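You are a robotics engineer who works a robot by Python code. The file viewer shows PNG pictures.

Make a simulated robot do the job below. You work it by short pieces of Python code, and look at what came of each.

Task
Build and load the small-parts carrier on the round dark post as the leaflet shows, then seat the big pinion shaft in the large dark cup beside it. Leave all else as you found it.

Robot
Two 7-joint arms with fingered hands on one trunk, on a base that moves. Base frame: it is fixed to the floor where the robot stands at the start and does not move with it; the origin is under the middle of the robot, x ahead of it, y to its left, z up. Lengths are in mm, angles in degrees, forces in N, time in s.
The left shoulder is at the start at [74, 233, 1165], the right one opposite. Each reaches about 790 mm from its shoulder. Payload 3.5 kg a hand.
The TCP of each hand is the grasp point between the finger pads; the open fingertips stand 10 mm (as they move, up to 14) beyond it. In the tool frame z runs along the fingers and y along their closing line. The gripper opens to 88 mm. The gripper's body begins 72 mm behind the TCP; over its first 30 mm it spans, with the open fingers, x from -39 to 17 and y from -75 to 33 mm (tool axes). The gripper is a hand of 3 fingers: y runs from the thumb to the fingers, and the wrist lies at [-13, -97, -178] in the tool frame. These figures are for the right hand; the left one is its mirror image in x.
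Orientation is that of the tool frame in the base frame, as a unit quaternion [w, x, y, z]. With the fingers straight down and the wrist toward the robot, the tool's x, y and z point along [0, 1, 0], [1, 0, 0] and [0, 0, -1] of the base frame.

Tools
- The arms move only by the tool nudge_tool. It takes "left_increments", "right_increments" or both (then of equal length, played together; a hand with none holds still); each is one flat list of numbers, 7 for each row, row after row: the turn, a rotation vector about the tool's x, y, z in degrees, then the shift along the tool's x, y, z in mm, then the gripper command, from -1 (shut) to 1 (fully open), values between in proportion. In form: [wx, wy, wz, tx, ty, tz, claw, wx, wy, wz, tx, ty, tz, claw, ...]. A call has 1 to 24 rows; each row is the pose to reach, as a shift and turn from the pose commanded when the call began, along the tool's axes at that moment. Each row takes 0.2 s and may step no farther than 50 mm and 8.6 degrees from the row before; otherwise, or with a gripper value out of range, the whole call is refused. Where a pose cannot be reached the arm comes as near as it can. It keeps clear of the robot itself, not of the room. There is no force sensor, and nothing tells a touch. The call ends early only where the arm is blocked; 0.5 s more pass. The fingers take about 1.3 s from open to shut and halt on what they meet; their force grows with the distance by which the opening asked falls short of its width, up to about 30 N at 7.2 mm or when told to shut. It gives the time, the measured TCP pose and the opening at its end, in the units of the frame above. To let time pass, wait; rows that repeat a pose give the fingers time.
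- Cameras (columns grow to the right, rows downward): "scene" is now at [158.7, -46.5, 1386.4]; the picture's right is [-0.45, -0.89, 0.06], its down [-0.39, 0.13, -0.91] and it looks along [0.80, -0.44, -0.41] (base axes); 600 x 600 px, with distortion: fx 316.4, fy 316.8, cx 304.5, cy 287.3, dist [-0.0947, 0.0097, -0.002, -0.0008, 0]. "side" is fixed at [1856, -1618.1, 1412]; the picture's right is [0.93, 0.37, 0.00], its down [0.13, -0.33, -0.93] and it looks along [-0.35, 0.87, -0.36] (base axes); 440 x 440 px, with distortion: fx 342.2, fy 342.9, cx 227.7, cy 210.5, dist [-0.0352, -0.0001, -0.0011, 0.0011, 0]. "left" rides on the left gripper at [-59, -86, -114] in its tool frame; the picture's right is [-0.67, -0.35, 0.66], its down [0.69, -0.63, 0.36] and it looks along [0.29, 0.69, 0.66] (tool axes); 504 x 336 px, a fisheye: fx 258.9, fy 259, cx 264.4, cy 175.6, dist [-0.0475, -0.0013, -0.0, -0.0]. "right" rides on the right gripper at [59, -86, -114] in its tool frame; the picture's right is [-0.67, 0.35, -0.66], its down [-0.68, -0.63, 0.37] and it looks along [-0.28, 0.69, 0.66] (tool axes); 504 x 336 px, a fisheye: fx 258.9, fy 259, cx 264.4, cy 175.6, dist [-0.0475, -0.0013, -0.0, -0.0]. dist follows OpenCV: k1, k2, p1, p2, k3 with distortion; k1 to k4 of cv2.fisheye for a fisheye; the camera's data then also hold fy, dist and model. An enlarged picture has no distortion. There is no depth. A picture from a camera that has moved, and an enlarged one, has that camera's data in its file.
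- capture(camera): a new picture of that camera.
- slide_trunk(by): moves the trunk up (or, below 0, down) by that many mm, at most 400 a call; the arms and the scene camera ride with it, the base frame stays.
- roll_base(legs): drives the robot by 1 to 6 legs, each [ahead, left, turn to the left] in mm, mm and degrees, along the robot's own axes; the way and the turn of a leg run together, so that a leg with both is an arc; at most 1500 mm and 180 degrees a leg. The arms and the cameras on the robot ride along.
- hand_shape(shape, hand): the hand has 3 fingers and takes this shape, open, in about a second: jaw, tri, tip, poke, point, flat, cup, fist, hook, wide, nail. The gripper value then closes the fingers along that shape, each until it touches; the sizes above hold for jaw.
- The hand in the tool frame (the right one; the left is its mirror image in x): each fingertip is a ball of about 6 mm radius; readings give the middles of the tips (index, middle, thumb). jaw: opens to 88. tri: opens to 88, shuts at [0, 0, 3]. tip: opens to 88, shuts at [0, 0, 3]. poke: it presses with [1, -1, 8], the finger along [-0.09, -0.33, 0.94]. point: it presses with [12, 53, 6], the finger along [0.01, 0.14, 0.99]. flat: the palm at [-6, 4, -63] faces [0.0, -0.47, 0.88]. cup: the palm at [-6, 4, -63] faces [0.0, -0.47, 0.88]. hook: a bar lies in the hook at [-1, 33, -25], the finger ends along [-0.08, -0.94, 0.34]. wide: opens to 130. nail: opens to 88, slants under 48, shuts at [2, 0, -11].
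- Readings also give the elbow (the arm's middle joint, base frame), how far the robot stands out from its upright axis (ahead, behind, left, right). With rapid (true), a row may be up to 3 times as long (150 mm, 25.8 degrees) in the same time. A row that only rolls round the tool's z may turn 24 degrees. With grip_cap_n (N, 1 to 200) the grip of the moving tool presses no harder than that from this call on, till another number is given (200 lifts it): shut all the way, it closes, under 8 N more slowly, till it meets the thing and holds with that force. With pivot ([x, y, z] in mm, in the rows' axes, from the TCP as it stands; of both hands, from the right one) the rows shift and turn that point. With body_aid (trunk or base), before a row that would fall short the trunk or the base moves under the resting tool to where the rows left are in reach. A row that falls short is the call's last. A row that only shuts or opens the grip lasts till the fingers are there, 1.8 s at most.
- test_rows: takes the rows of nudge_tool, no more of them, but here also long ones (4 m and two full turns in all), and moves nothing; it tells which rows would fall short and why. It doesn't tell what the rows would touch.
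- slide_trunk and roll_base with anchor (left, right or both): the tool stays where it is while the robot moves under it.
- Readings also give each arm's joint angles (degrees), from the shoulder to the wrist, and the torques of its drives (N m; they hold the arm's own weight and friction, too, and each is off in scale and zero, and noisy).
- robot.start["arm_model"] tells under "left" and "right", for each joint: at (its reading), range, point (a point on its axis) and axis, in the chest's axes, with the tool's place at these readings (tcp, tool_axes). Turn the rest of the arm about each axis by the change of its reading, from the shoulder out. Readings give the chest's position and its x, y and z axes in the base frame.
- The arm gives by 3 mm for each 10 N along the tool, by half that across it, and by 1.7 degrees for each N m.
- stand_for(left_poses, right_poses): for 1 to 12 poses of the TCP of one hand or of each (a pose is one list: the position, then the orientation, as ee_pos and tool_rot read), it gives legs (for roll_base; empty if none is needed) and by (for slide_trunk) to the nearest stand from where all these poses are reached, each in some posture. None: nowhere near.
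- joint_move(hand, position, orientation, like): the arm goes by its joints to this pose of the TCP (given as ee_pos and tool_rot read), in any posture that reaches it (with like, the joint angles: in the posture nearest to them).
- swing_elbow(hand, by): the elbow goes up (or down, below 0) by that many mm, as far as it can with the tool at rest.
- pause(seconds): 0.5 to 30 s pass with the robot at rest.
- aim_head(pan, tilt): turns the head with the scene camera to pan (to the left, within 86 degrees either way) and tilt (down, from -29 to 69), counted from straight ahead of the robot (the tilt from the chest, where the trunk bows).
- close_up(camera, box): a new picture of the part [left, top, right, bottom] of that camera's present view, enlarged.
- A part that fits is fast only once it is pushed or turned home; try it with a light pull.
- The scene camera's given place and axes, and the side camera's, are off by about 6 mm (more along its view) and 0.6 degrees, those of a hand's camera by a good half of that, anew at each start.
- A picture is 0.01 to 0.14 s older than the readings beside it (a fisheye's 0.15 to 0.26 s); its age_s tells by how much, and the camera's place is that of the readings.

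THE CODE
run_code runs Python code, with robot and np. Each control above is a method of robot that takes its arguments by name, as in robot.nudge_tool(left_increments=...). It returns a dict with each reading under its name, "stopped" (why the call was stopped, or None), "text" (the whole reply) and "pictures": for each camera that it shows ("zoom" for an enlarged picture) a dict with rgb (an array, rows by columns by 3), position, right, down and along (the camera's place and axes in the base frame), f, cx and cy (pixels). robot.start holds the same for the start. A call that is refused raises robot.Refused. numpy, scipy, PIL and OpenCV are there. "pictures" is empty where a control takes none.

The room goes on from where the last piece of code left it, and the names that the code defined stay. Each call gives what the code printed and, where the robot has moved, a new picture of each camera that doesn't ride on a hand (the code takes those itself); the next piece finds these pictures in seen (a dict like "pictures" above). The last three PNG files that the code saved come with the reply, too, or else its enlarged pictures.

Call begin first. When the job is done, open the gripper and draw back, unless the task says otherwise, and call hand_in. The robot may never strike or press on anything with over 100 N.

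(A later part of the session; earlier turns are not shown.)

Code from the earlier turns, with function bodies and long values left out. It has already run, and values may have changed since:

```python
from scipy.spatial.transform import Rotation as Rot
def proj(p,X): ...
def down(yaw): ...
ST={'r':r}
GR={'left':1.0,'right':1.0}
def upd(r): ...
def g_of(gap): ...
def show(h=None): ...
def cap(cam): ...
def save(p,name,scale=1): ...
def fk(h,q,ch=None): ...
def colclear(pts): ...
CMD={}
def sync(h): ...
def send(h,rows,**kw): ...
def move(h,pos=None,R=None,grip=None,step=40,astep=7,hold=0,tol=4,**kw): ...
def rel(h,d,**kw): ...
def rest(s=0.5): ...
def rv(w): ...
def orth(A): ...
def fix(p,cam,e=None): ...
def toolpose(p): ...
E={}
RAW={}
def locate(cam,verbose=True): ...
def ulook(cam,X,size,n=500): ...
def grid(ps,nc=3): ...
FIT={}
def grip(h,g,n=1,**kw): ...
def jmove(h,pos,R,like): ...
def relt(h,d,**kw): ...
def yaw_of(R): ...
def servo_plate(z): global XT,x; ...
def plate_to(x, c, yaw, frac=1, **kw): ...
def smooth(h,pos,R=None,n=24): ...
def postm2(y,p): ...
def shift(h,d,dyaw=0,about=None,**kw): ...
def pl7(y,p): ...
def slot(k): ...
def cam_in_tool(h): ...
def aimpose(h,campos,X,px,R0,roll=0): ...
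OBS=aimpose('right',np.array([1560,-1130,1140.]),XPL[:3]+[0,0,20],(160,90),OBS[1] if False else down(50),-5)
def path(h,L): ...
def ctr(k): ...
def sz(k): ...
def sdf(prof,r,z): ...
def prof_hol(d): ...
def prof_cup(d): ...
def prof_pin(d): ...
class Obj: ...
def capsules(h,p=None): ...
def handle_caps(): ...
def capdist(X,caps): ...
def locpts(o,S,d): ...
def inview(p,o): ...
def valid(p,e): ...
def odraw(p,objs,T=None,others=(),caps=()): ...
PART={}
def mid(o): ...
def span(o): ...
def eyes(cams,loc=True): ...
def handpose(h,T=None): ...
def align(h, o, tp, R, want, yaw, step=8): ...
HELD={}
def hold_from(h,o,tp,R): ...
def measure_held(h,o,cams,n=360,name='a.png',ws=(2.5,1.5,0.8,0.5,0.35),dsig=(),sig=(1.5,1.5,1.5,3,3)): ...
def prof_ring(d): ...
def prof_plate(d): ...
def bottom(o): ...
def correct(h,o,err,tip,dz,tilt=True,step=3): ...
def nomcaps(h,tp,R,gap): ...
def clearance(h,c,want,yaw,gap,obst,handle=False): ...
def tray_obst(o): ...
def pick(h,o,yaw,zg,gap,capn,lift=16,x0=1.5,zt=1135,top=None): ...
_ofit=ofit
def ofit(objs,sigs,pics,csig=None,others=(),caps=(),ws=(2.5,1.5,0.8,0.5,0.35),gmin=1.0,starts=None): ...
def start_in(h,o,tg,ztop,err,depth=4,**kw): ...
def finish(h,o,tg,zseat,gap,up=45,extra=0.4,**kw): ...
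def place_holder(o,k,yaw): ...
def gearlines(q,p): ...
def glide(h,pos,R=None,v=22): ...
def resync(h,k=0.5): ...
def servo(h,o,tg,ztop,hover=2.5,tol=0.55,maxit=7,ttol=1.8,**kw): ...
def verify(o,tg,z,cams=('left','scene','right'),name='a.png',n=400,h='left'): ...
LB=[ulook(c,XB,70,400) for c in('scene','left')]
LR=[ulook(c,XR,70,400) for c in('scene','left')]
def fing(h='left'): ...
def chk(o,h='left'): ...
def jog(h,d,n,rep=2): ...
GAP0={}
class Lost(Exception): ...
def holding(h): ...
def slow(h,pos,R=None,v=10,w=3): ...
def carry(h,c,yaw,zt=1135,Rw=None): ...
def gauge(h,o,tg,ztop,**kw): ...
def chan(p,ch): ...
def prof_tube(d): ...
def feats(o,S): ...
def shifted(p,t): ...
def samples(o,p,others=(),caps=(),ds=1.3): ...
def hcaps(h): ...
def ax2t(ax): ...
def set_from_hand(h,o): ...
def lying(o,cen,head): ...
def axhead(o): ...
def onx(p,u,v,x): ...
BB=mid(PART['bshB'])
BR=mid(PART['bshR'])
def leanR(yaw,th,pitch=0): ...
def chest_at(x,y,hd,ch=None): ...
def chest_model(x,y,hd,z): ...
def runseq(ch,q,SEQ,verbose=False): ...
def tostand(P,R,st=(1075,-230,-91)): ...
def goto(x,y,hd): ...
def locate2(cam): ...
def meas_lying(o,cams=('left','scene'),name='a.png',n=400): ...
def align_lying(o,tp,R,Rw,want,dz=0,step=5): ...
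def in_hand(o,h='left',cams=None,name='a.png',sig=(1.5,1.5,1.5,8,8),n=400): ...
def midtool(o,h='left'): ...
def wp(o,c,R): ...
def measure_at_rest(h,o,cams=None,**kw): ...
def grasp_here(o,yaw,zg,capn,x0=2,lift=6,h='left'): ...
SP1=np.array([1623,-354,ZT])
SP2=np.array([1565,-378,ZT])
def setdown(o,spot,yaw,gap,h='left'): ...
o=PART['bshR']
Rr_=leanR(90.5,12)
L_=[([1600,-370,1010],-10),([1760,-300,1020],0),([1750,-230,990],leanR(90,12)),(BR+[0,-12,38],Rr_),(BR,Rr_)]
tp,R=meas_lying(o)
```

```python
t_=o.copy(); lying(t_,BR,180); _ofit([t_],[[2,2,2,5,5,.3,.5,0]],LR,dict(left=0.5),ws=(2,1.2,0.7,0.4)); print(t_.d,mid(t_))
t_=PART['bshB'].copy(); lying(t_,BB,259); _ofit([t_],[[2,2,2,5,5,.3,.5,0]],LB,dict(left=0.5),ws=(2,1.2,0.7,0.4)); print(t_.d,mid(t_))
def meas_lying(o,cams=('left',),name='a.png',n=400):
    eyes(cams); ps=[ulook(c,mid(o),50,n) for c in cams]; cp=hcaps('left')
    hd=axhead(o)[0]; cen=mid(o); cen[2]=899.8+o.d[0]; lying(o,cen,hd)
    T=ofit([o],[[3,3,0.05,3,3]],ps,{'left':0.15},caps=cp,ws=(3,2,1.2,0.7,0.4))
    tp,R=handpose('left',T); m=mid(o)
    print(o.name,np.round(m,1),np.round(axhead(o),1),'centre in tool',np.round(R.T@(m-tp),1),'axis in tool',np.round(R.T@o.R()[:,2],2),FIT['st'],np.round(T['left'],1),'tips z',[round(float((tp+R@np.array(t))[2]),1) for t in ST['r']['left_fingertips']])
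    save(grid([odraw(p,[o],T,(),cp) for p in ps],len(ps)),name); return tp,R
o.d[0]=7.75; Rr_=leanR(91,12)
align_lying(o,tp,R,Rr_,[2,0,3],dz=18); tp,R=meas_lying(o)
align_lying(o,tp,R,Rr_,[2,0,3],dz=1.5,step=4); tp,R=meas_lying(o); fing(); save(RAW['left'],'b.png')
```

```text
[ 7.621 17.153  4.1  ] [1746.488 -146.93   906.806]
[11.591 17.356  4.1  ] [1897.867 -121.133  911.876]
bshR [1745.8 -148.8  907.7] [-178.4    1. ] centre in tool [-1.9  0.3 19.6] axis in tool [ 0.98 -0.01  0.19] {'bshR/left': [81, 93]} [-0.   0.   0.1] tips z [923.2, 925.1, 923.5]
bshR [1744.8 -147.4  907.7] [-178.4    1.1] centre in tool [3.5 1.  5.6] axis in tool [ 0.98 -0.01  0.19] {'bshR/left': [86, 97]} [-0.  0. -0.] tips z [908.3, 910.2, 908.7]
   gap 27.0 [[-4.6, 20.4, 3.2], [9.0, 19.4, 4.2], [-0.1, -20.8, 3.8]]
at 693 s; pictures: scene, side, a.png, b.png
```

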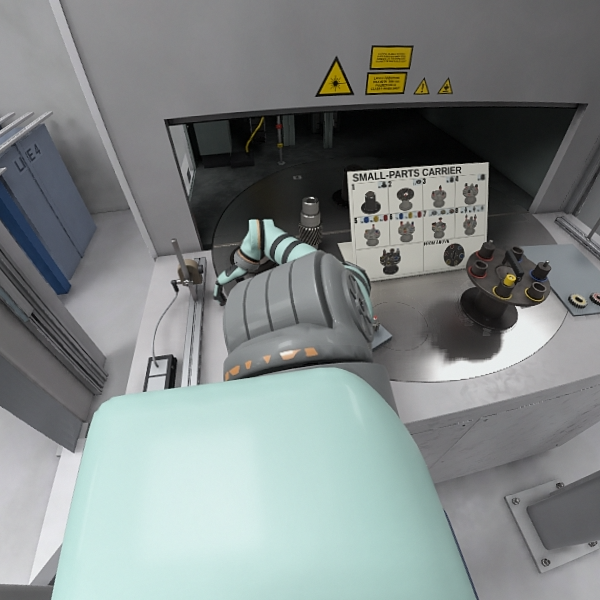

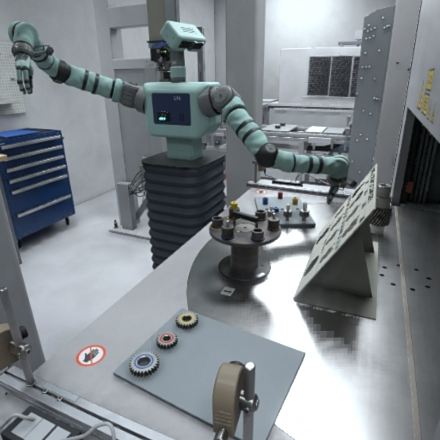

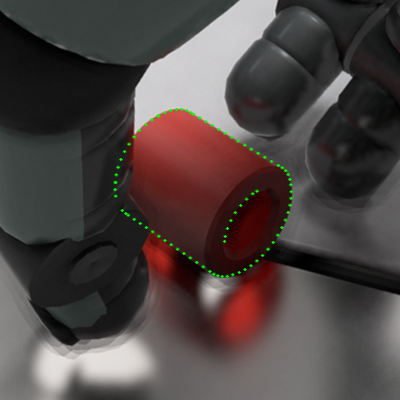

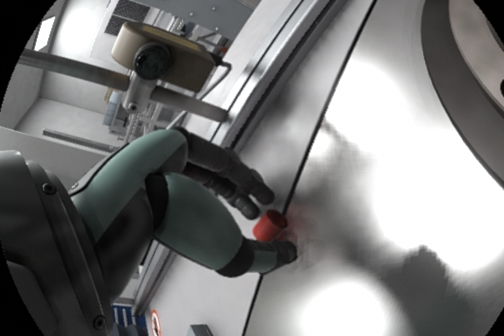

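```python
relt('left',[1.4,1.0,2.0],tol=7); rest(); tp,R=meas_lying(o); L=R.T@(mid(o)-tp)
if abs(L[0]-2)>0.8: relt('left',[0.8*(L[0]-2),0,0.2*(L[0]-2)],tol=7); rest(); tp,R=meas_lying(o)
hold_from('left',o,tp,R)
grip('left',-1,2,grip_cap_n=7); rest(); in_hand(o)
rel('left',[0,0,8],step=2,tol=7); rest(2); in_hand(o,name='b.png'); GAP0['left']=ST['r']['left_finger_gap']
```

```text
bshR [1744.8 -147.3  907.7] [-178.5    1. ] centre in tool [ 1.4 -0.4  4.8] axis in tool [ 0.98 -0.01  0.19] {'bshR/left': [86, 96]} [-0.  0.  0.] tips z [907.3, 909.9, 908.4]
bshR mid [1744.1 -145.9  906.8] axis [-1.   -0.03 -0.01] mid in tool [1.2 0.9 5.6] axis in tool [ 0.97 -0.01  0.22] fit 0.96 gap 9.7 [[-4.4, 10.8, 3.9], [9.1, 11.1, 3.4], [0.5, -12.3, 3.0]]
bshR mid [1746.9 -146.9  914.5] axis [-1.   -0.04 -0.06] mid in tool [ 0.5 -0.3  4.3] axis in tool [ 0.96 -0.02  0.27] fit 0.97 gap 10.4 [[-5.2, 10.8, 3.0], [9.4, 11.4, 2.5], [0.5, -12.3, 3.0]]
at 699 s; pictures: scene, side, a.png, b.png
```

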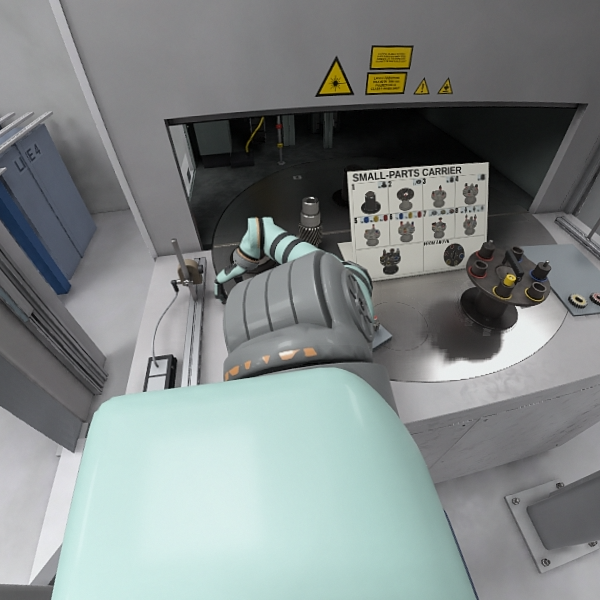

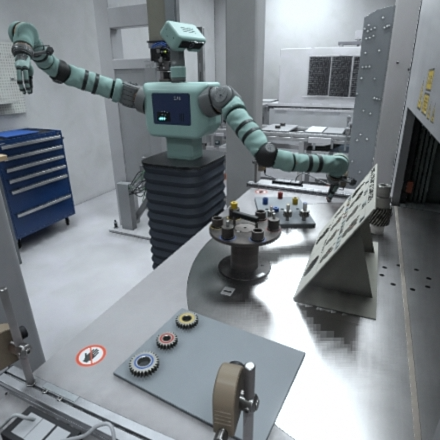

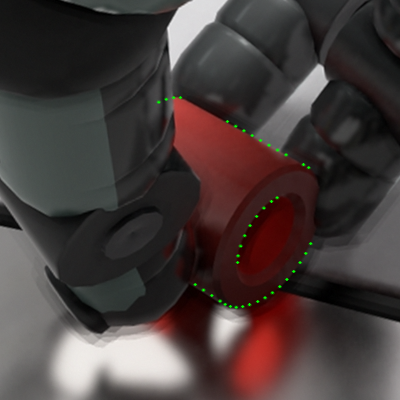

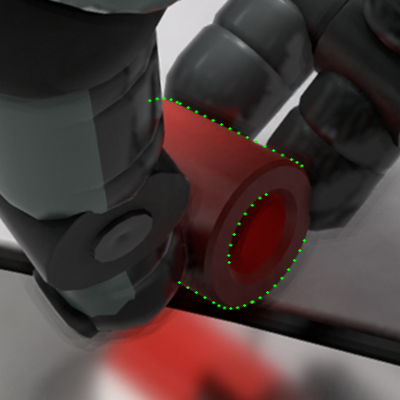

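```python
HELD['left']=(HELD['left'][0]+HELD['left'][1]*o.d[1],-HELD['left'][1]); resync('left',1.0)
WP=[wp(o,[1755,-220,921],leanR(85,10)),wp(o,[1790,-285,921],leanR(35,0)),wp(o,[1812,-335,923],leanR(-3,-25)),wp(o,[1812,-345,922],leanR(-3,-60))]
path('left',WP)
for w_ in WP[:3]:
    slow('left',*w_,v=8); rest(); in_hand(o)
show('left')
```

```text
[1756. -220.  925.] {'clear': 755, 'endclear': 755, 'err': np.float64(0.0), 'q': array([ 38.,  38., 126.,  72., -63., -91.,  91.]), 'elbow': array([1498., -413., 1145.])}
[1791. -285.  925.] {'clear': 727, 'endclear': 732, 'err': np.float64(0.0), 'q': array([ 33.,  21., 113.,  90., -28., -72.,  37.]), 'elbow': array([1428., -410., 1092.])}
[1812. -334.  927.] {'clear': 738, 'endclear': 793, 'err': np.float64(0.0), 'q': array([ 23.,  25., 120.,  85.,  32., -88.,   1.]), 'elbow': array([1456., -356., 1077.])}
[1813. -342.  925.] {'clear': 798, 'endclear': 840, 'err': np.float64(0.0), 'q': array([ 17.,  32., 137.,  65.,  62., -98.,   2.]), 'elbow': array([1486., -317., 1083.])}
bshR mid [1752.9 -220.9  920.3] axis [ 0.99 -0.05  0.09] mid in tool [0.7 0.2 5. ] axis in tool [-0.96  0.04 -0.26] fit 0.98 gap 10.5 [[-4.7, 12.3, 4.1], [9.4, 11.4, 2.5], [0.5, -12.3, 3.0]]
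bshR mid [1790.1 -285.   919.9] axis [ 0.58 -0.76  0.28] mid in tool [0.6 0.1 5. ] axis in tool [-0.96  0.04 -0.28] fit 1.00 gap 10.1 [[-4.7, 12.3, 4.1], [9.4, 11.4, 2.5], [-1.4, -11.8, 2.9]]
bshR mid [1810.8 -337.   922.5] axis [ 0.   -0.72  0.69] mid in tool [ 0.  -0.5  4.3] axis in tool [-0.95  0.04 -0.32] fit 0.98 gap 10.1 [[-4.7, 12.3, 4.1], [9.4, 11.4, 2.5], [-1.4, -11.8, 2.9]]
left [1810.6 -335.5  925. ] yaw -2.8 z [-0.023, -0.423, -0.906] gap 10.1 elbow [1454.8, -360.1, 1079.4] q [23.9, 25.7, 120.8, 85.0, 31.3, -88.1, 0.3]
base [1074.5, -226.4, -91.3] out [596.0, 246.0, 786.0, 495.0] chest [1073.1, -201.4, 1321.2] t 712.4
at 712 s; pictures: scene, side, a.png
```

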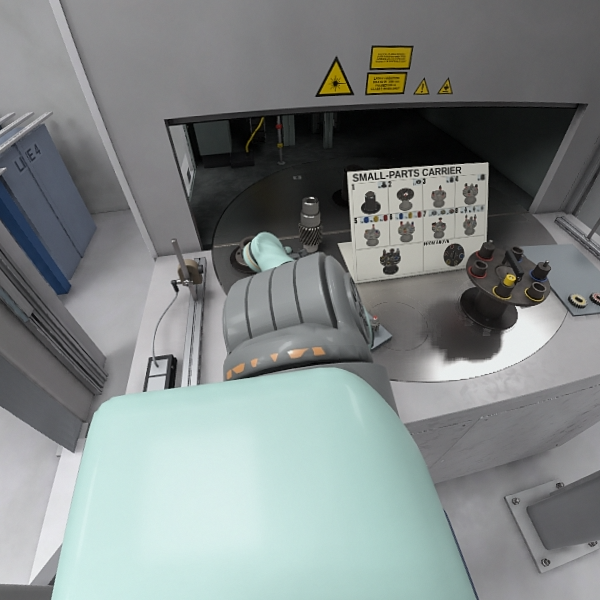

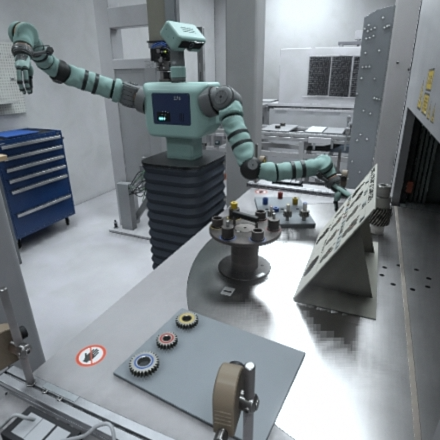

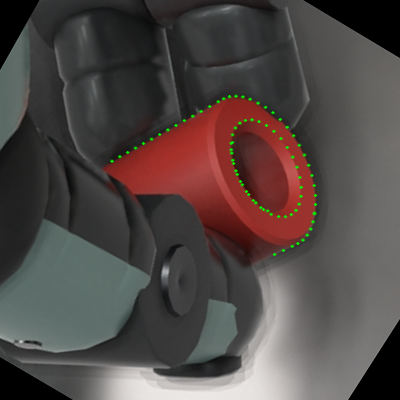

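```python
slow('left',*wp(o,[1812,-345,922],leanR(-3,-62)),v=8); rest(); eyes(['left']); e=E['left'].copy(); print(e)
tp,R=in_hand(o); show('left'); tz=[float((tp+R@np.array(t))[2])+e[2] for t in ST['r']['left_fingertips']]; print(np.round(tz,1))
if o.R()[2,2]>0.96:
    rel('left',[0,0,906.8-min(tz)],step=2); rest(); in_hand(o)
    send('left',[[0,0,0,0,0,0,g_of(g)] for g in(14,18)]+[[0,0,0,0,0,0,g_of(18)]]); rest(); fing()
    grip('left',g_of(30),2); rest(); eyes(['left'],False); save(ulook('left',[1812,-345,908],50,400),'b.png')
```

```text
[0. 0. 0. 0. 0. 0.]
bshR mid [1810.  -346.1  921. ] axis [ 0.02 -0.13  0.99] mid in tool [ 0.1 -0.6  4.2] axis in tool [-0.94  0.02 -0.35] fit 0.99 gap 10.1 [[-4.7, 12.3, 4.1], [9.4, 11.4, 2.5], [-0.1, -12.1, 2.3]]
left [1812.4 -342.8  924.1] yaw -2.8 z [-0.046, -0.882, -0.469] gap 10.1 elbow [1468.1, -283.8, 1066.0] q [10.2, 26.7, 125.5, 63.7, 73.0, -91.0, 5.9]
base [1074.5, -226.4, -91.3] out [596.0, 246.0, 787.0, 495.0] chest [1073.2, -201.0, 1321.2] t 716.6
[925.3 913.6 922.1]
bshR mid [1812.  -346.8  916.3] axis [ 0.06 -0.14  0.99] mid in tool [-0.3 -0.4  4.5] axis in tool [-0.94  0.06 -0.35] fit 0.99 gap 10.1 [[-4.7, 12.3, 4.1], [9.4, 11.4, 2.5], [-0.7, -12.0, 2.9]]
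   gap 16.0 [[-5.4, 14.3, 4.1], [8.8, 14.5, 2.8], [0.2, -16.0, 3.4]]
at 722 s; pictures: scene, side, a.png, b.png
```

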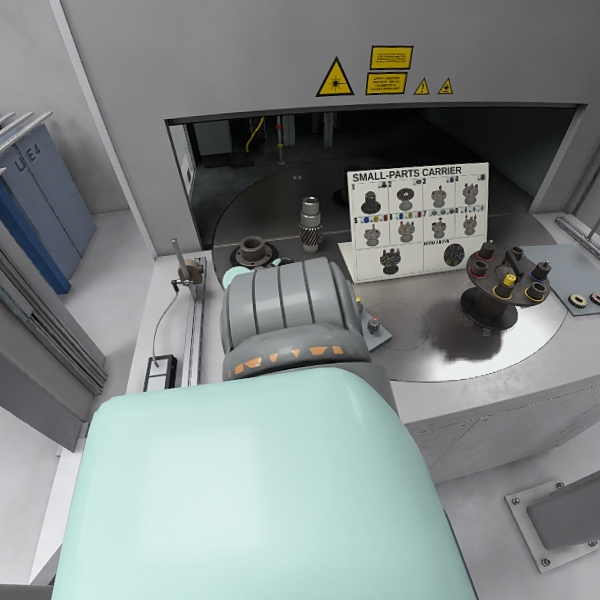

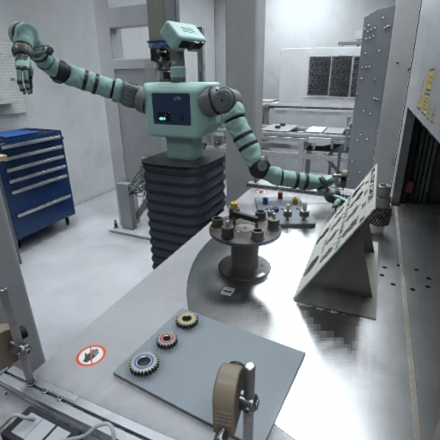

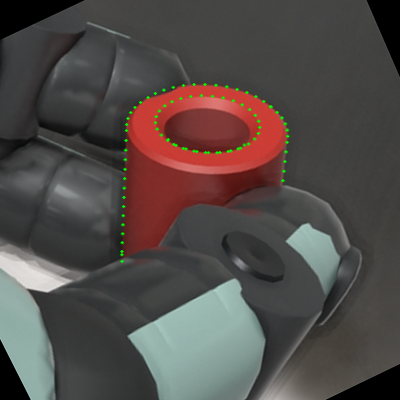

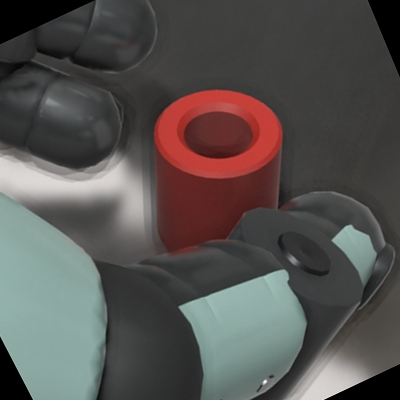

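```python
rel('left',[0,0,45],step=6); move('left',[1812,-347,962],down(-10),step=10,astep=5)
upd(robot.swing_elbow(hand='left',by=100)); rest(); show('left')
o.c=np.array([1812,-346.,900.]); o.t=np.zeros(2); o.z0=900.; o.d[0]=7.72
print(grasp_here(o,-10,11.3,7))
rest(3); in_hand(o,sig=(1.5,1.5,1.5,3,3))
```

```text
left [1812.  -347.8  960.5] yaw -10.0 z [-0.008, 0.004, -1.0] gap 26.6 elbow [1463.9, -455.2, 1155.9] q [45.8, 32.7, 124.8, 91.4, -6.8, -76.3, -28.0]
base [1074.5, -226.4, -91.3] out [596.0, 246.0, 794.0, 495.0] chest [1072.6, -203.5, 1320.9] t 728.6
bshR at [1811.8 -347.2  900.1] in tool [ 0.5  0.3 60.9] {'bshR/left': [145, 153]} tilt [-0.39  0.11]
bshR at [1811.6 -347.2  900. ] in tool [ 2.6  0.4 33.1] {'bshR/left': [122, 129]} tilt [0.02 0.06]
bshR at [1811.2 -347.5  900. ] in tool [ 1.7 -1.  11.4] {'bshR/left': [153, 161]} tilt [ 0.1  -0.05]
bshR at [1810.4 -347.8  899.9] in tool [ 1.5  0.2 10.7] {'bshR/left': [166, 167]} tilt [-0.02  0.07]
bshR mid [1810.8 -346.2  914.1] axis [ 0.02 -0.06  1.  ] mid in tool [3.2 0.1 2.5] axis in tool [-0.05  0.03 -1.  ] fit 0.89 gap 5.0 [[-6.3, 8.1, 4.5], [9.1, 11.0, 2.6], [0.3, -13.0, 2.5]]
True
bshR mid [1810.6 -346.   914.2] axis [ 0.   -0.06  1.  ] mid in tool [ 3.3 -0.1  2.4] axis in tool [-0.05  0.02 -1.  ] fit 0.95 gap 3.9 [[-4.1, 8.2, 4.3], [9.1, 11.0, 2.6], [1.2, -10.8, 2.5]]
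at 740 s; pictures: scene, side, a.png
```

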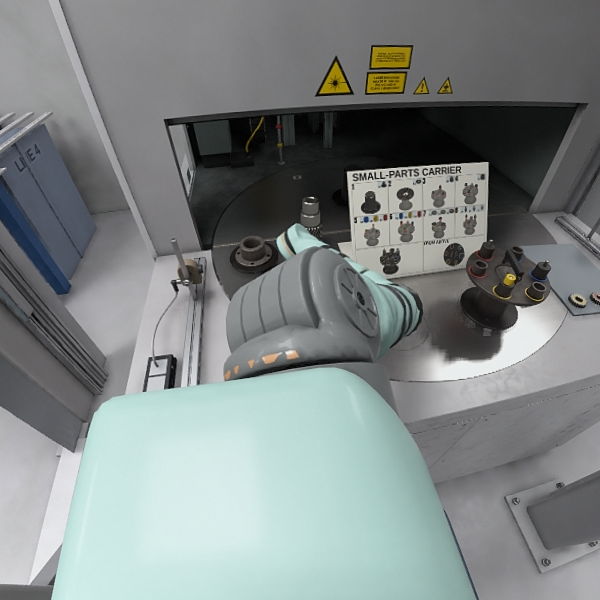

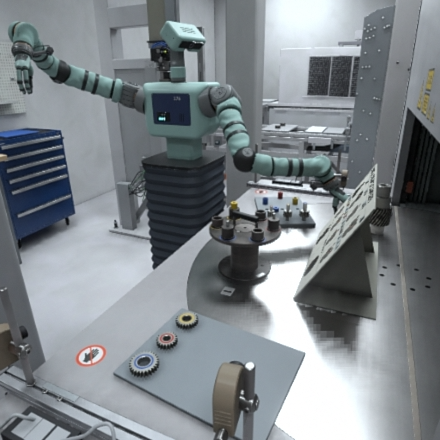

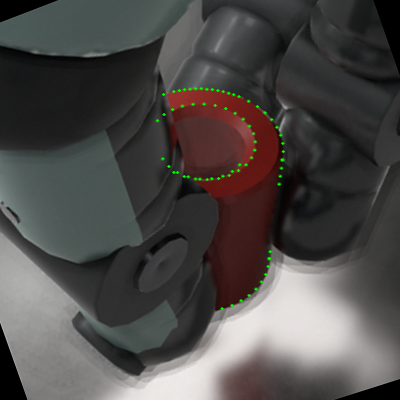

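```python
for d,n in [([-25,0,0],4),([0,25,0],4),([0,0,12],3),([-25,0,0],3)]:
    jog('left',d,n,rep=3); rest(); in_hand(o,sig=(1.5,1.5,1.5,3,3))
    if abs(midtool(o)[0]-3.2)>1.5 or abs(midtool(o)[2]-2.5)>2: break
```

```text
bshR mid [1810.7 -346.2  916.1] axis [ 0.03 -0.06  1.  ] mid in tool [ 3.3 -0.1  2.1] axis in tool [-0.05  0.04 -1.  ] fit 0.97 gap 4.9 [[-4.1, 8.2, 4.3], [9.1, 11.0, 2.6], [-0.9, -11.2, 3.7]]
bshR mid [1811.3 -344.4  915.1] axis [ 0.02 -0.1   0.99] mid in tool [ 4.2 -0.   1.8] axis in tool [-0.09  0.04 -1.  ] fit 0.96 gap 5.7 [[-4.4, 7.3, 3.9], [9.1, 11.0, 2.6], [0.9, -11.4, 3.2]]
bshR mid [1809.6 -343.7  916.7] axis [ 0.02 -0.1   1.  ] mid in tool [ 4.4 -0.2  1.6] axis in tool [-0.09  0.04 -1.  ] fit 0.97 gap 5.7 [[-4.4, 7.3, 3.9], [9.1, 11.0, 2.6], [0.3, -10.8, 3.0]]
bshR mid [1812.3 -344.4  916.1] axis [ 0.03 -0.09  1.  ] mid in tool [4.9 0.2 1.8] axis in tool [-0.08  0.04 -1.  ] fit 0.94 gap 5.7 [[-4.4, 7.3, 3.9], [9.1, 11.0, 2.6], [0.9, -11.0, 2.9]]
at 760 s; pictures: scene, side, a.png
```

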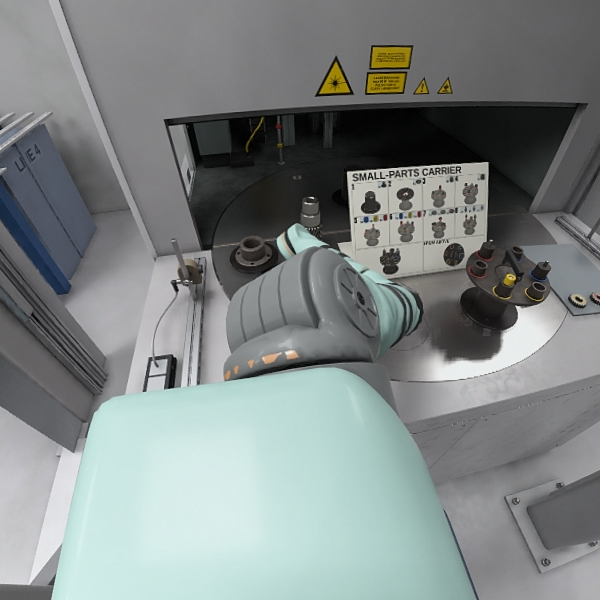

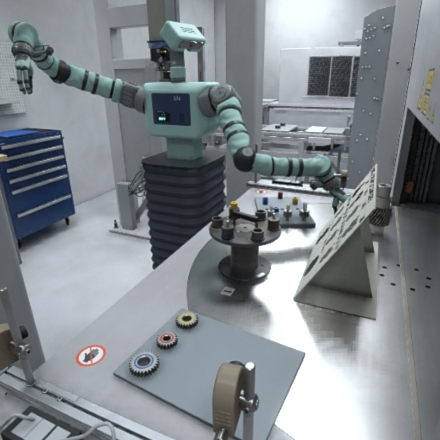

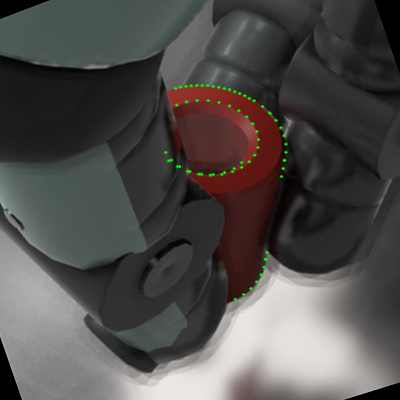

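```python
def putback(o,z,gap,h='left'):
    in_hand(o,sig=(1.5,1.5,1.5,3,3),name=None); rel(h,[0,0,z+0.8-o.c[2]],step=2); rest(); grip(h,g_of(gap),2); rest(); o.c=np.r_[o.c[:2],z]; o.z0=z; o.t=np.zeros(2)
def grasp_here(o,yaw,zg,capn,x0=1.2,lift=6,h='left',ask=0,above=True):
    want=[x0,0,zg]; tp,R,L=measure_at_rest(h,o)
    if above: align(h,o,tp,R,[x0,0,zg+22],yaw); rest(); tp,R,L=measure_at_rest(h,o)
    for it in range(4):
        if abs(L[0]-x0)<0.5 and abs(L[1])<0.8 and abs(L[2]-zg)<1.0: break
        if abs(L[2]-zg)<3: o_=o.copy(); o_.c=o.c-0.25*(R@(L-want)); align(h,o_,tp,R,want,yaw,step=5)
        else: align(h,o,tp,R,want,yaw,step=5)
        rest(); tp,R,L=measure_at_rest(h,o)
    if np.hypot(L[0]-x0,L[1])>1.6: return False
    hold_from(h,o,tp,R); grip(h,g_of(ask) if ask else -1,3,grip_cap_n=capn); fing(h); rel(h,[0,0,lift],step=2); rest(1.5); in_hand(o,sig=(1.5,1.5,1.5,3,3)); GAP0[h]=ST['r'][h+'_finger_gap']; return True
putback(o,900,27)
print(grasp_here(o,-10,11.3,9,ask=9,above=False))
```

```text
bshR mid [1812.4 -344.4  916. ] axis [ 0.03 -0.09  1.  ] mid in tool [4.9 0.2 1.8] axis in tool [-0.08  0.04 -1.  ] fit 0.95 gap 5.7 [[-4.4, 7.3, 3.9], [9.1, 11.0, 2.6], [0.9, -11.0, 2.9]]
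bshR at [1810.2 -343.6  900.1] in tool [ 5.7 -0.  10.4] {'bshR/left': [149, 155]} tilt [0.08 0.09]
bshR at [1810.6 -343.   900.1] in tool [ 2.4 -0.7 11. ] {'bshR/left': [158, 159]} tilt [0.03 0.15]
bshR at [1809.7 -344.   900.1] in tool [ 1.5 -0.4 11.4] {'bshR/left': [159, 161]} tilt [-0.07 -0.28]
   gap 10.7 [[-4.9, 10.4, 3.0], [8.8, 10.7, 2.7], [0.0, -10.7, 2.0]]
bshR mid [1811.4 -342.2  915.6] axis [0.1  0.02 1.  ] mid in tool [2.4 0.6 2.2] axis in tool [ 0.03  0.09 -1.  ] fit 1.00 gap 9.7 [[-5.7, 9.6, 3.8], [10.6, 11.0, 4.0], [0.7, -9.7, 1.9]]
True
at 771 s; pictures: scene, side, a.png
```

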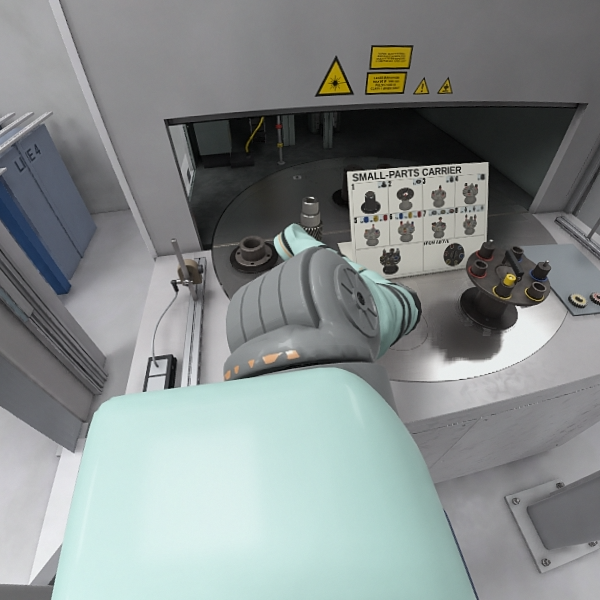

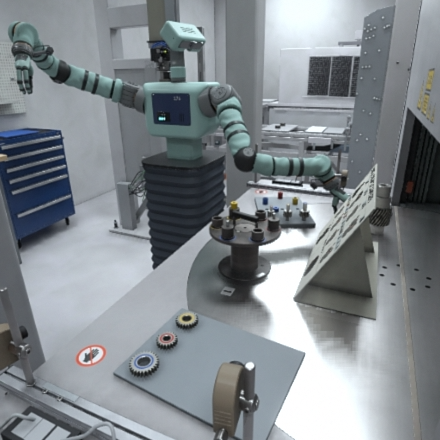

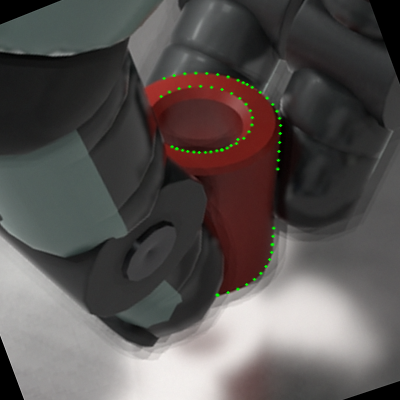

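```python
for d,n in [([-25,0,0],4),([0,25,0],4),([0,0,12],3),([-25,0,0],3)]:
    jog('left',d,n,rep=3); rest(); in_hand(o,sig=(1.5,1.5,1.5,3,3))
    if abs(midtool(o)[0]-2.4)>1.5 or abs(midtool(o)[2]-2.2)>2: break
```

```text
bshR mid [1811.7 -341.3  915.4] axis [ 0.07 -0.    1.  ] mid in tool [ 3.  -0.4  2.5] axis in tool [ 0.    0.07 -1.  ] fit 1.00 gap 10.4 [[-4.7, 9.6, 2.5], [8.5, 10.3, 4.6], [-0.3, -12.0, 2.5]]
bshR mid [1810.2 -341.2  916.3] axis [0.07 0.   1.  ] mid in tool [ 2.8 -0.3  2.2] axis in tool [ 0.01  0.07 -1.  ] fit 1.00 gap 10.7 [[-5.0, 9.3, 2.7], [9.3, 11.0, 2.3], [0.4, -10.5, 2.2]]
bshR mid [1811.1 -342.   913.9] axis [ 0.09 -0.    1.  ] mid in tool [3.4 0.2 2.6] axis in tool [ 0.01  0.08 -1.  ] fit 0.98 gap 10.7 [[-5.0, 9.3, 2.7], [9.4, 10.7, 3.4], [1.2, -11.3, 1.6]]
bshR mid [1810.7 -342.1  914.5] axis [0.06 0.04 1.  ] mid in tool [ 3.3 -0.   2.2] axis in tool [ 0.04  0.05 -1.  ] fit 1.00 gap 11.3 [[-5.0, 9.2, 2.7], [9.1, 10.6, 2.6], [-0.4, -11.1, 1.7]]
at 791 s; pictures: scene, side, a.png
```

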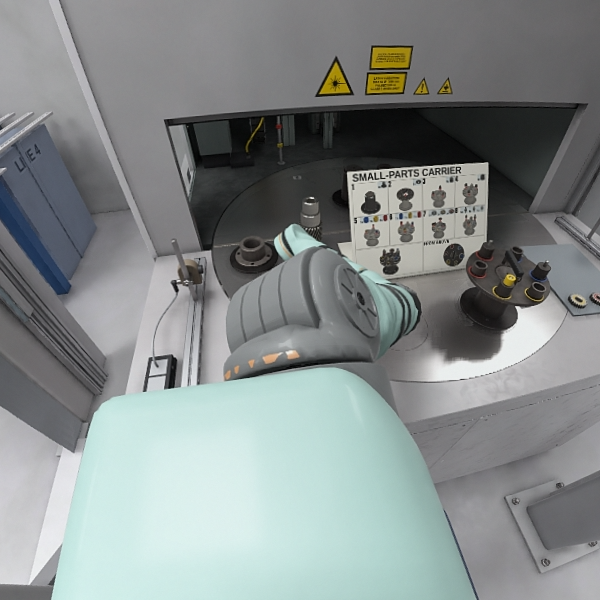

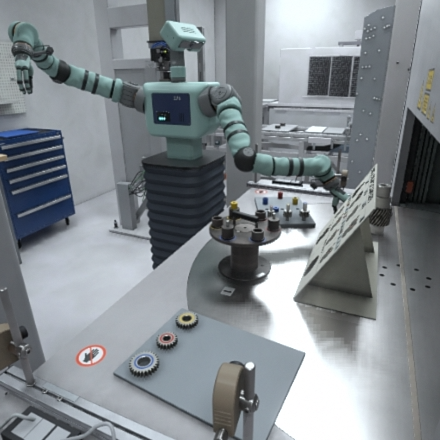

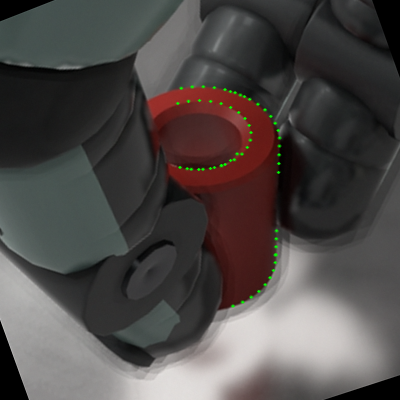

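```python
CUR={}
def holding(h):
    g=ST['r'][h+'_finger_gap']; o=CUR.get(h)
    if GR[h]<-0.99 and (g<GAP0[h]-3.5 or g>GAP0[h]+4): fing(h); raise Lost('gap changed from %.1f to %.1f'%(GAP0[h],g))
    if o is not None and o.name[:3] in('bsh','slv','pin'):
        p=fix(cap(h),h); tp,R=toolpose(p); c=HELD[h][0]+(HELD[h][1]*o.d[1]/2 if o.name[:3]!='pin' else 0); u,v=proj(p,tp+R@c)[0].astype(int)
        n=int((chan(p,o.name[3])[max(0,v-20):v+20,u-20:u+20]>18).sum())
        if n<(60 if o.name[:3]!='pin' else 0): raise Lost('part not seen in the hand (%d px)'%n)
def slow(h,pos,R=None,v=10,w=3):
    p0,R0=CMD[h]; R=R0 if R is None else R; pos=np.array(pos,float); rot=Rot.from_matrix(R0.T@R).as_rotvec(degrees=True)
    N=max(np.linalg.norm(pos-p0)/v,np.linalg.norm(rot)/w); parts=int(np.ceil(max(N,1)/19))
    for j in range(1,parts+1):
        pa,Ra=CMD[h]; pb=p0+(pos-p0)*j/parts; Rb=R0@rv(rot*j/parts); n=int(np.ceil(N/parts))+4
        vel=np.minimum(1,np.minimum(np.arange(1,n+1),np.arange(n,0,-1))/4.); s=np.cumsum(vel)/vel.sum()
        d=Ra.T@(pb-pa); ww=Rot.from_matrix(Ra.T@Rb).as_rotvec(degrees=True)
        r=send(h,[[*(ww*k),*(d*k),GR[h]] for k in s])
        if r.get('stopped'): raise Lost('stopped')
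        if CUR.get(h) is not None: holding(h)
CUR['left']=o; holding('left')
setdown(o,SP1,-10,27); CUR['left']=None; show('left')
```

```text
bshR mid [1623.  -353.4  939.8] axis [ 0.04 -0.04  1.  ] mid in tool [ 2.8 -0.8  2.2] axis in tool [-0.03  0.05 -1.  ] fit 0.98 gap 9.9 [[-5.0, 9.7, 3.3], [9.2, 11.7, 3.1], [-0.7, -11.5, 2.1]]
height 14.566473812549702 [0. 0. 0. 0. 0. 0.]
bshR at [1627. -352.  917.] in tool [ 6.   2.6 44.4] {'bshR/left': [98, 107]} tilt [0.08 0.25]
left [1622.4 -357.4  962.3] yaw -10.0 z [0.002, 0.004, -1.0] gap 25.9 elbow [1310.9, -513.1, 1160.2] q [60.6, 4.9, 134.4, 130.8, 8.9, -82.7, -36.2]
base [1074.5, -226.4, -91.3] out [596.0, 246.0, 605.0, 497.0] chest [1073.9, -202.0, 1320.6] t 807.7
at 808 s; pictures: scene, side, a.png
```

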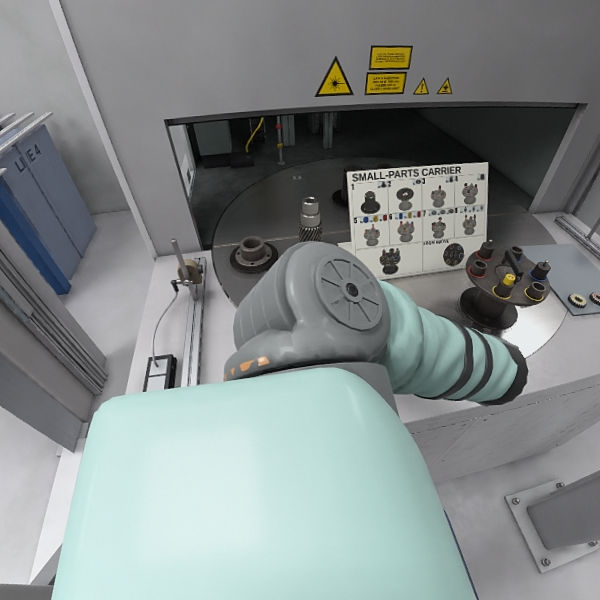

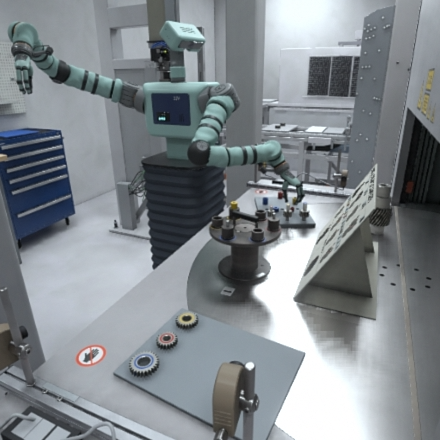

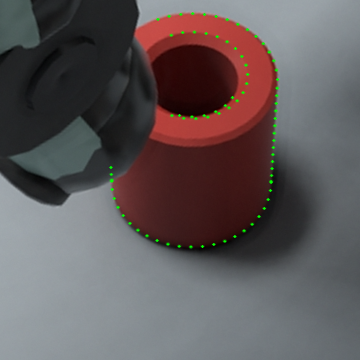

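```python
move('left',[1660,-370,1100],step=20); move('left',[1715,-422,1260],down(-20),step=25)
goto(824,-356,-91.3); rest(); sync('left'); sync('right'); show('left')
QA=np.array([103.6,69.2,-67.6,98.2,116.5,-102.0,84.9]); QB=np.array(ST['r']['left_joint angles'])
def jpath(h,q1,ss=(0.3,0.65,1)):
    q0=np.array(ST['r'][h+'_joint angles'])
    for s in ss:
        qq=q0+(q1-q0)*s; pp,Rr,_=fk(h,qq); jmove(h,pp,orth(Rr),qq)
for s in np.linspace(0,1,7):
    pp,Rr,pts=fk('left',QB+(QA-QB)*s); print(np.round(pp),np.round(pts[3]))
if min(fk('left',QB+(QA-QB)*s)[0][2] for s in np.linspace(0,1,9))>1200:
    jpath('left',QA); show('left')
```

```text
base [824.9, -353.1, -91.5]
left [1468.9 -545.7 1260.6] yaw -19.5 z [0.001, -0.002, -1.0] gap 25.9 elbow [1170.7, -672.2, 1357.1] q [86.8, 34.2, 88.5, 117.5, -33.1, -107.4, -26.0]
base [825.1, -352.9, -91.5] out [596.0, 265.0, 700.0, 496.0] chest [827.0, -327.1, 1320.5] t 814.8
[1470. -543. 1262.] [1170. -671. 1355.]
[1500. -582. 1505.] [1186. -661. 1389.]
[1383. -630. 1712.] [1197. -648. 1417.]
[1194. -709. 1784.] [1207. -636. 1438.]
[1042. -800. 1706.] [1218. -623. 1453.]
[ 990. -859. 1544.] [1231. -609. 1461.]
[1019. -857. 1381.] [1249. -593. 1464.]
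left [1017.4 -857.6 1381.6] yaw -91.5 z [-0.004, -0.006, -1.0] gap 25.9 elbow [1250.2, -587.7, 1469.3] q [105.1, 70.1, -69.3, 98.8, 117.2, -100.9, 84.6]
base [825.1, -352.9, -91.5] out [595.0, 265.0, 495.0, 497.0] chest [824.1, -328.2, 1320.9] t 822.9
at 823 s; pictures: scene, side
```

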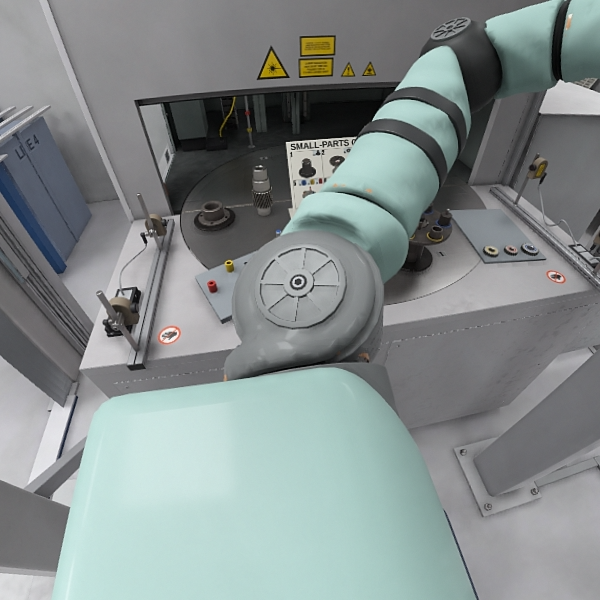

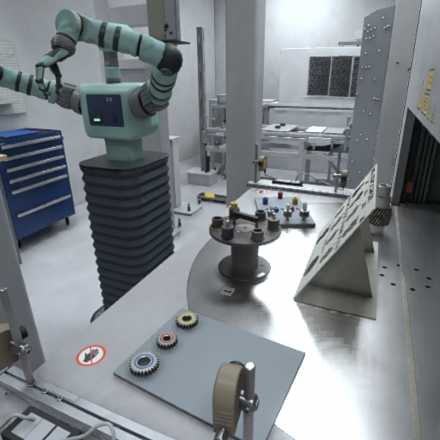

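```python
upd(robot.aim_head(pan=0,tilt=45))
upd(robot.roll_base(legs=[[0,0,90.5]])); upd(robot.slide_trunk(by=-130)); show()
goto(1035,-510,-0.3); goto(1050,-640,-0.3); rest(); sync('left'); sync('right'); show()
print(colclear(fk('right',ST['r']['right_joint angles'])[2]))
```

```text
left [1332.9 -165.5 1252.7] yaw -2.1 z [0.01, -0.002, -1.0] gap 25.9 elbow [1080.5, 80.2, 1336.0] q [111.0, 74.7, -68.2, 104.7, 119.9, -103.8, 88.9]
right [1361.  -616.4 1251.6] yaw 33.3 z [0.003, 0.005, -1.0] gap 20.4 elbow [1063.2, -809.0, 1292.9] q [96.8, 73.0, -54.3, 84.4, -107.2, 95.7, 153.9]
base [823.6, -350.9, -1.9] out [595.0, 263.0, 504.0, 515.0] chest [827.1, -351.1, 1189.1] t 831.0
base [1037.9, -509.2, -0.8]
base [1046.7, -641.3, -0.8]
left [1552.9 -443.2 1251.4] yaw -0.6 z [0.007, -0.001, -1.0] gap 25.9 elbow [1295.4, -205.8, 1334.5] q [110.8, 74.6, -68.2, 104.6, 119.7, -103.7, 88.8]
right [1590.7 -893.9 1249.6] yaw 34.7 z [-0.001, 0.003, -1.0] gap 20.4 elbow [1300.0, -1090.1, 1293.2] q [96.7, 72.8, -54.4, 84.3, -107.2, 95.6, 153.9]
base [1046.7, -641.0, -0.8] out [596.0, 259.0, 504.0, 515.0] chest [1050.4, -642.3, 1189.8] t 836.2
81.97197257920456
at 836 s; pictures: scene, side
```

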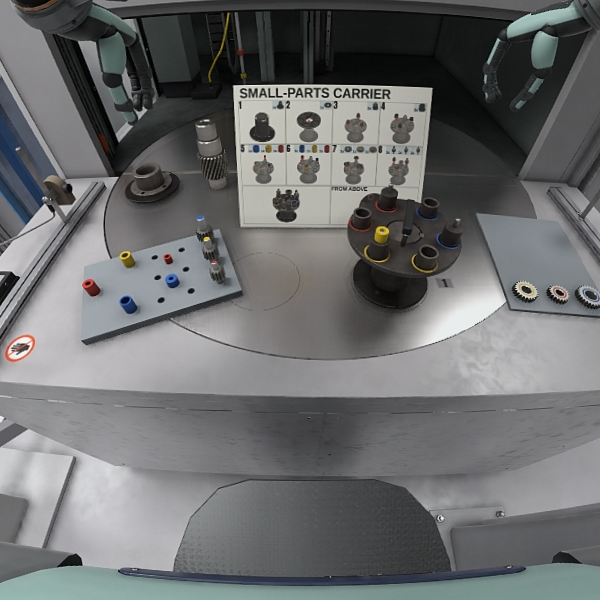

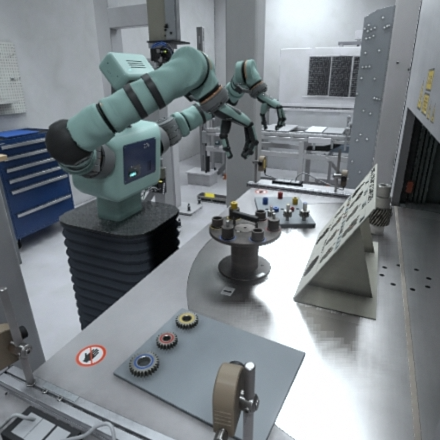

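```python
upd(robot.roll_base(legs=[[5,-40,0]])); rest(); sync('left'); sync('right'); print(ST['r']['robot x, y, heading'])
path('right',[(OBS[0]+[0,0,110],OBS[1]),OBS])
move('right',OBS[0]+[0,0,110],OBS[1],step=20,astep=4); move('right',*OBS,step=20); rest(); show()
path('left',[(SP1+[0,0,150],-22),(SP1+[0,0,11],-22),(SP1+[0,0,200],-22),(slot(2)+[0,0,70],-22),(slot(0)+[0,0,70],-22),([1553,-227,1100],-22),([1553,-227,935],-22)])
pr=locate('right'); locate('scene'); save(pr,'a.png')
```

```text
[1052.1, -681.3, -0.7]
[ 1652. -1026.  1177.] {'clear': 52, 'endclear': 115, 'err': np.float64(0.6), 'q': array([ 88.,  55., -51.,  19., -84., 121.,  72.]), 'elbow': array([ 1366., -1076.,  1238.])}
[ 1652. -1026.  1067.] {'clear': 101, 'endclear': 102, 'err': np.float64(0.1), 'q': array([ 74.,  54., -46.,  27., -78., 110.,  71.]), 'elbow': array([ 1355., -1094.,  1174.])}
left [1557.1 -482.  1252.9] yaw -0.6 z [0.007, -0.001, -1.0] gap 25.9 elbow [1296.7, -245.5, 1337.9] q [110.9, 74.7, -68.2, 104.7, 119.7, -103.7, 88.9]
right [ 1650.5 -1025.6  1066.6] yaw 61.4 z [-0.009, 0.503, -0.864] gap 20.4 elbow [1347.3, -1104.2, 1171.9] q [72.2, 56.3, -46.5, 31.5, -75.2, 107.0, 73.4]
base [1052.1, -681.4, -0.7] out [639.0, 262.0, 504.0, 568.0] chest [1056.2, -681.2, 1188.9] t 843.8
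[1623. -354. 1067.] {'clear': 649, 'endclear': 652, 'err': np.float64(0.0), 'q': array([ 75.,  81., -62.,  93., 109., -64.,  27.]), 'elbow': array([1275., -190., 1234.])}
[1623. -354.  928.] {'clear': 652, 'endclear': 653, 'err': np.float64(0.0), 'q': array([ 61.,  75., -66.,  90.,  92., -46.,  24.]), 'elbow': array([1283., -193., 1174.])}
[1623. -354. 1117.] {'clear': 652, 'endclear': 652, 'err': np.float64(0.0), 'q': array([ 80.,  82., -61.,  91., 114., -72.,  28.]), 'elbow': array([1277., -194., 1251.])}
[1658. -789. 1101.] {'clear': 521, 'endclear': 521, 'err': np.float64(0.0), 'q': array([105.,  17., -73.,  55.,  95., -78.,  66.]), 'elbow': array([1411., -505., 1252.])}
[1564. -882. 1101.] {'clear': 389, 'endclear': 389, 'err': np.float64(0.0), 'q': array([112.,   7., -76.,  62.,  96., -84.,  85.]), 'elbow': array([1391., -560., 1270.])}
[1553 -227 1100] {'clear': 472, 'endclear': 652, 'err': np.float64(0.1), 'q': array([ 75., 102., -69.,  92., 131., -62.,   1.]), 'elbow': array([1181., -160., 1277.])}
[1553 -227  935] {'clear': 652, 'endclear': 654, 'err': np.float64(0.0), 'q': array([ 59.,  94., -76.,  92., 121., -34., -12.]), 'elbow': array([1206., -158., 1229.])}
loc right [-0.15 -0.91 -0.92 -0.04  0.04 -0.02] n 209 res 0.05
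loc scene [ 0.22  1.13  0.16 -0.04  0.01 -0.07] n 185 res 0.03
at 844 s; pictures: scene, side, a.png
```

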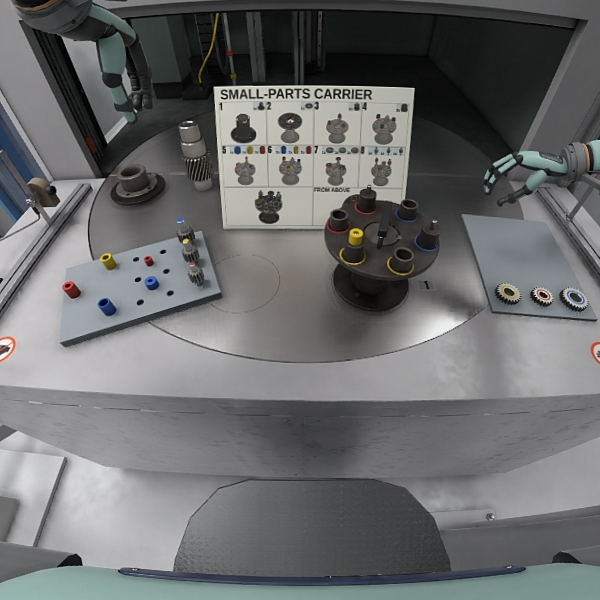

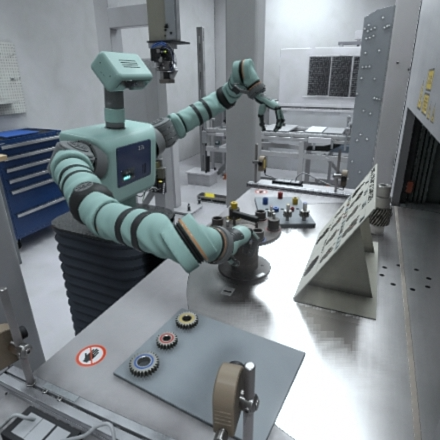

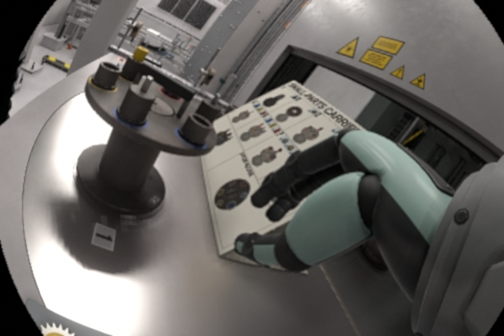

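```python
CAMS_REST=['left','scene']
import inspect
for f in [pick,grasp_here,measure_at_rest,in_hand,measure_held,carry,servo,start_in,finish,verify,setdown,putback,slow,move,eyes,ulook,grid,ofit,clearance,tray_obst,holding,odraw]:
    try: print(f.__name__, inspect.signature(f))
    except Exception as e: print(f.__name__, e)
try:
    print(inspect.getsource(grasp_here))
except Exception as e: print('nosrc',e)
show()
for k,o in PART.items(): print(k,np.round(o.c,1),o.dims)
```

```text
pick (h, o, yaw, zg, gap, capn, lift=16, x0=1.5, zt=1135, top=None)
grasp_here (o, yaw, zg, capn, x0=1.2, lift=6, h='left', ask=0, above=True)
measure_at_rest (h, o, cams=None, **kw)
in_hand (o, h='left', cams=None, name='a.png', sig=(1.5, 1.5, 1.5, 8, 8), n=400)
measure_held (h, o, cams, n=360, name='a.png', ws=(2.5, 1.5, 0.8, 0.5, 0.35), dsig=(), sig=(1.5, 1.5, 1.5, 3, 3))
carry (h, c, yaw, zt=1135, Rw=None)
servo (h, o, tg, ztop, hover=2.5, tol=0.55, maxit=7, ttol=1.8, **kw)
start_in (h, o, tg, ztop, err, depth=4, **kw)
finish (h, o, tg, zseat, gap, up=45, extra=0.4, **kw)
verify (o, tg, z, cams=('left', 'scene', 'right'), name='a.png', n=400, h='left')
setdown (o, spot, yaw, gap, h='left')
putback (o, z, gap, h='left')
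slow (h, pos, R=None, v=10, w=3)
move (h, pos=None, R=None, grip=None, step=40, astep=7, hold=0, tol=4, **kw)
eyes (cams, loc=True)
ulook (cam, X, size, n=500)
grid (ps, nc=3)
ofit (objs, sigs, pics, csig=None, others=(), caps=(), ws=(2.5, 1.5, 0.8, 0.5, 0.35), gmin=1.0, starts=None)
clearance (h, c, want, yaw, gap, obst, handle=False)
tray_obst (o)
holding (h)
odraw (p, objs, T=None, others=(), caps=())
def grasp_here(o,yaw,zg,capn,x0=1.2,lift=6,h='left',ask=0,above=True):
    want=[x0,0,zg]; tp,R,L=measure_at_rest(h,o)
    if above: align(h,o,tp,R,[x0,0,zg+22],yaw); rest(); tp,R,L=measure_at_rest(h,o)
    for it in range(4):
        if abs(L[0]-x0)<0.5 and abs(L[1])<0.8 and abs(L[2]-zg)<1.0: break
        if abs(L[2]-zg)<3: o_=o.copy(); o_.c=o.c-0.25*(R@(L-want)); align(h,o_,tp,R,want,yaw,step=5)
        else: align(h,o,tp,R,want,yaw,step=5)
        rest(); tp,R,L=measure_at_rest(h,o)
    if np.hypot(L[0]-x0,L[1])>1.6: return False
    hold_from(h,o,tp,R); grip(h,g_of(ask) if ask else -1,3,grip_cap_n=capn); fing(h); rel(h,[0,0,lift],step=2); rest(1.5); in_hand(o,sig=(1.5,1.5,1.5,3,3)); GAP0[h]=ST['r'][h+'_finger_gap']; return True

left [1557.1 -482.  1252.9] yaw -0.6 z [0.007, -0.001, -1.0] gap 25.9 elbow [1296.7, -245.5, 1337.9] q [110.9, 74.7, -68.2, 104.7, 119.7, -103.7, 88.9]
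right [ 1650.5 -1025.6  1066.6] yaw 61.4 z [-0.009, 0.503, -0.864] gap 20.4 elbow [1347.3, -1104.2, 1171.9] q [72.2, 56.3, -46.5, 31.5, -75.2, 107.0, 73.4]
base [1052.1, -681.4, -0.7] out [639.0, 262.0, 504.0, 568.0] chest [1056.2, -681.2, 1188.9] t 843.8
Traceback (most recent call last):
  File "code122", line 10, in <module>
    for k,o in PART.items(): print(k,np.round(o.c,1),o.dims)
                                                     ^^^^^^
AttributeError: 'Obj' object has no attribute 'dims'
at 844 s; pictures: none, as the robot has not moved
```

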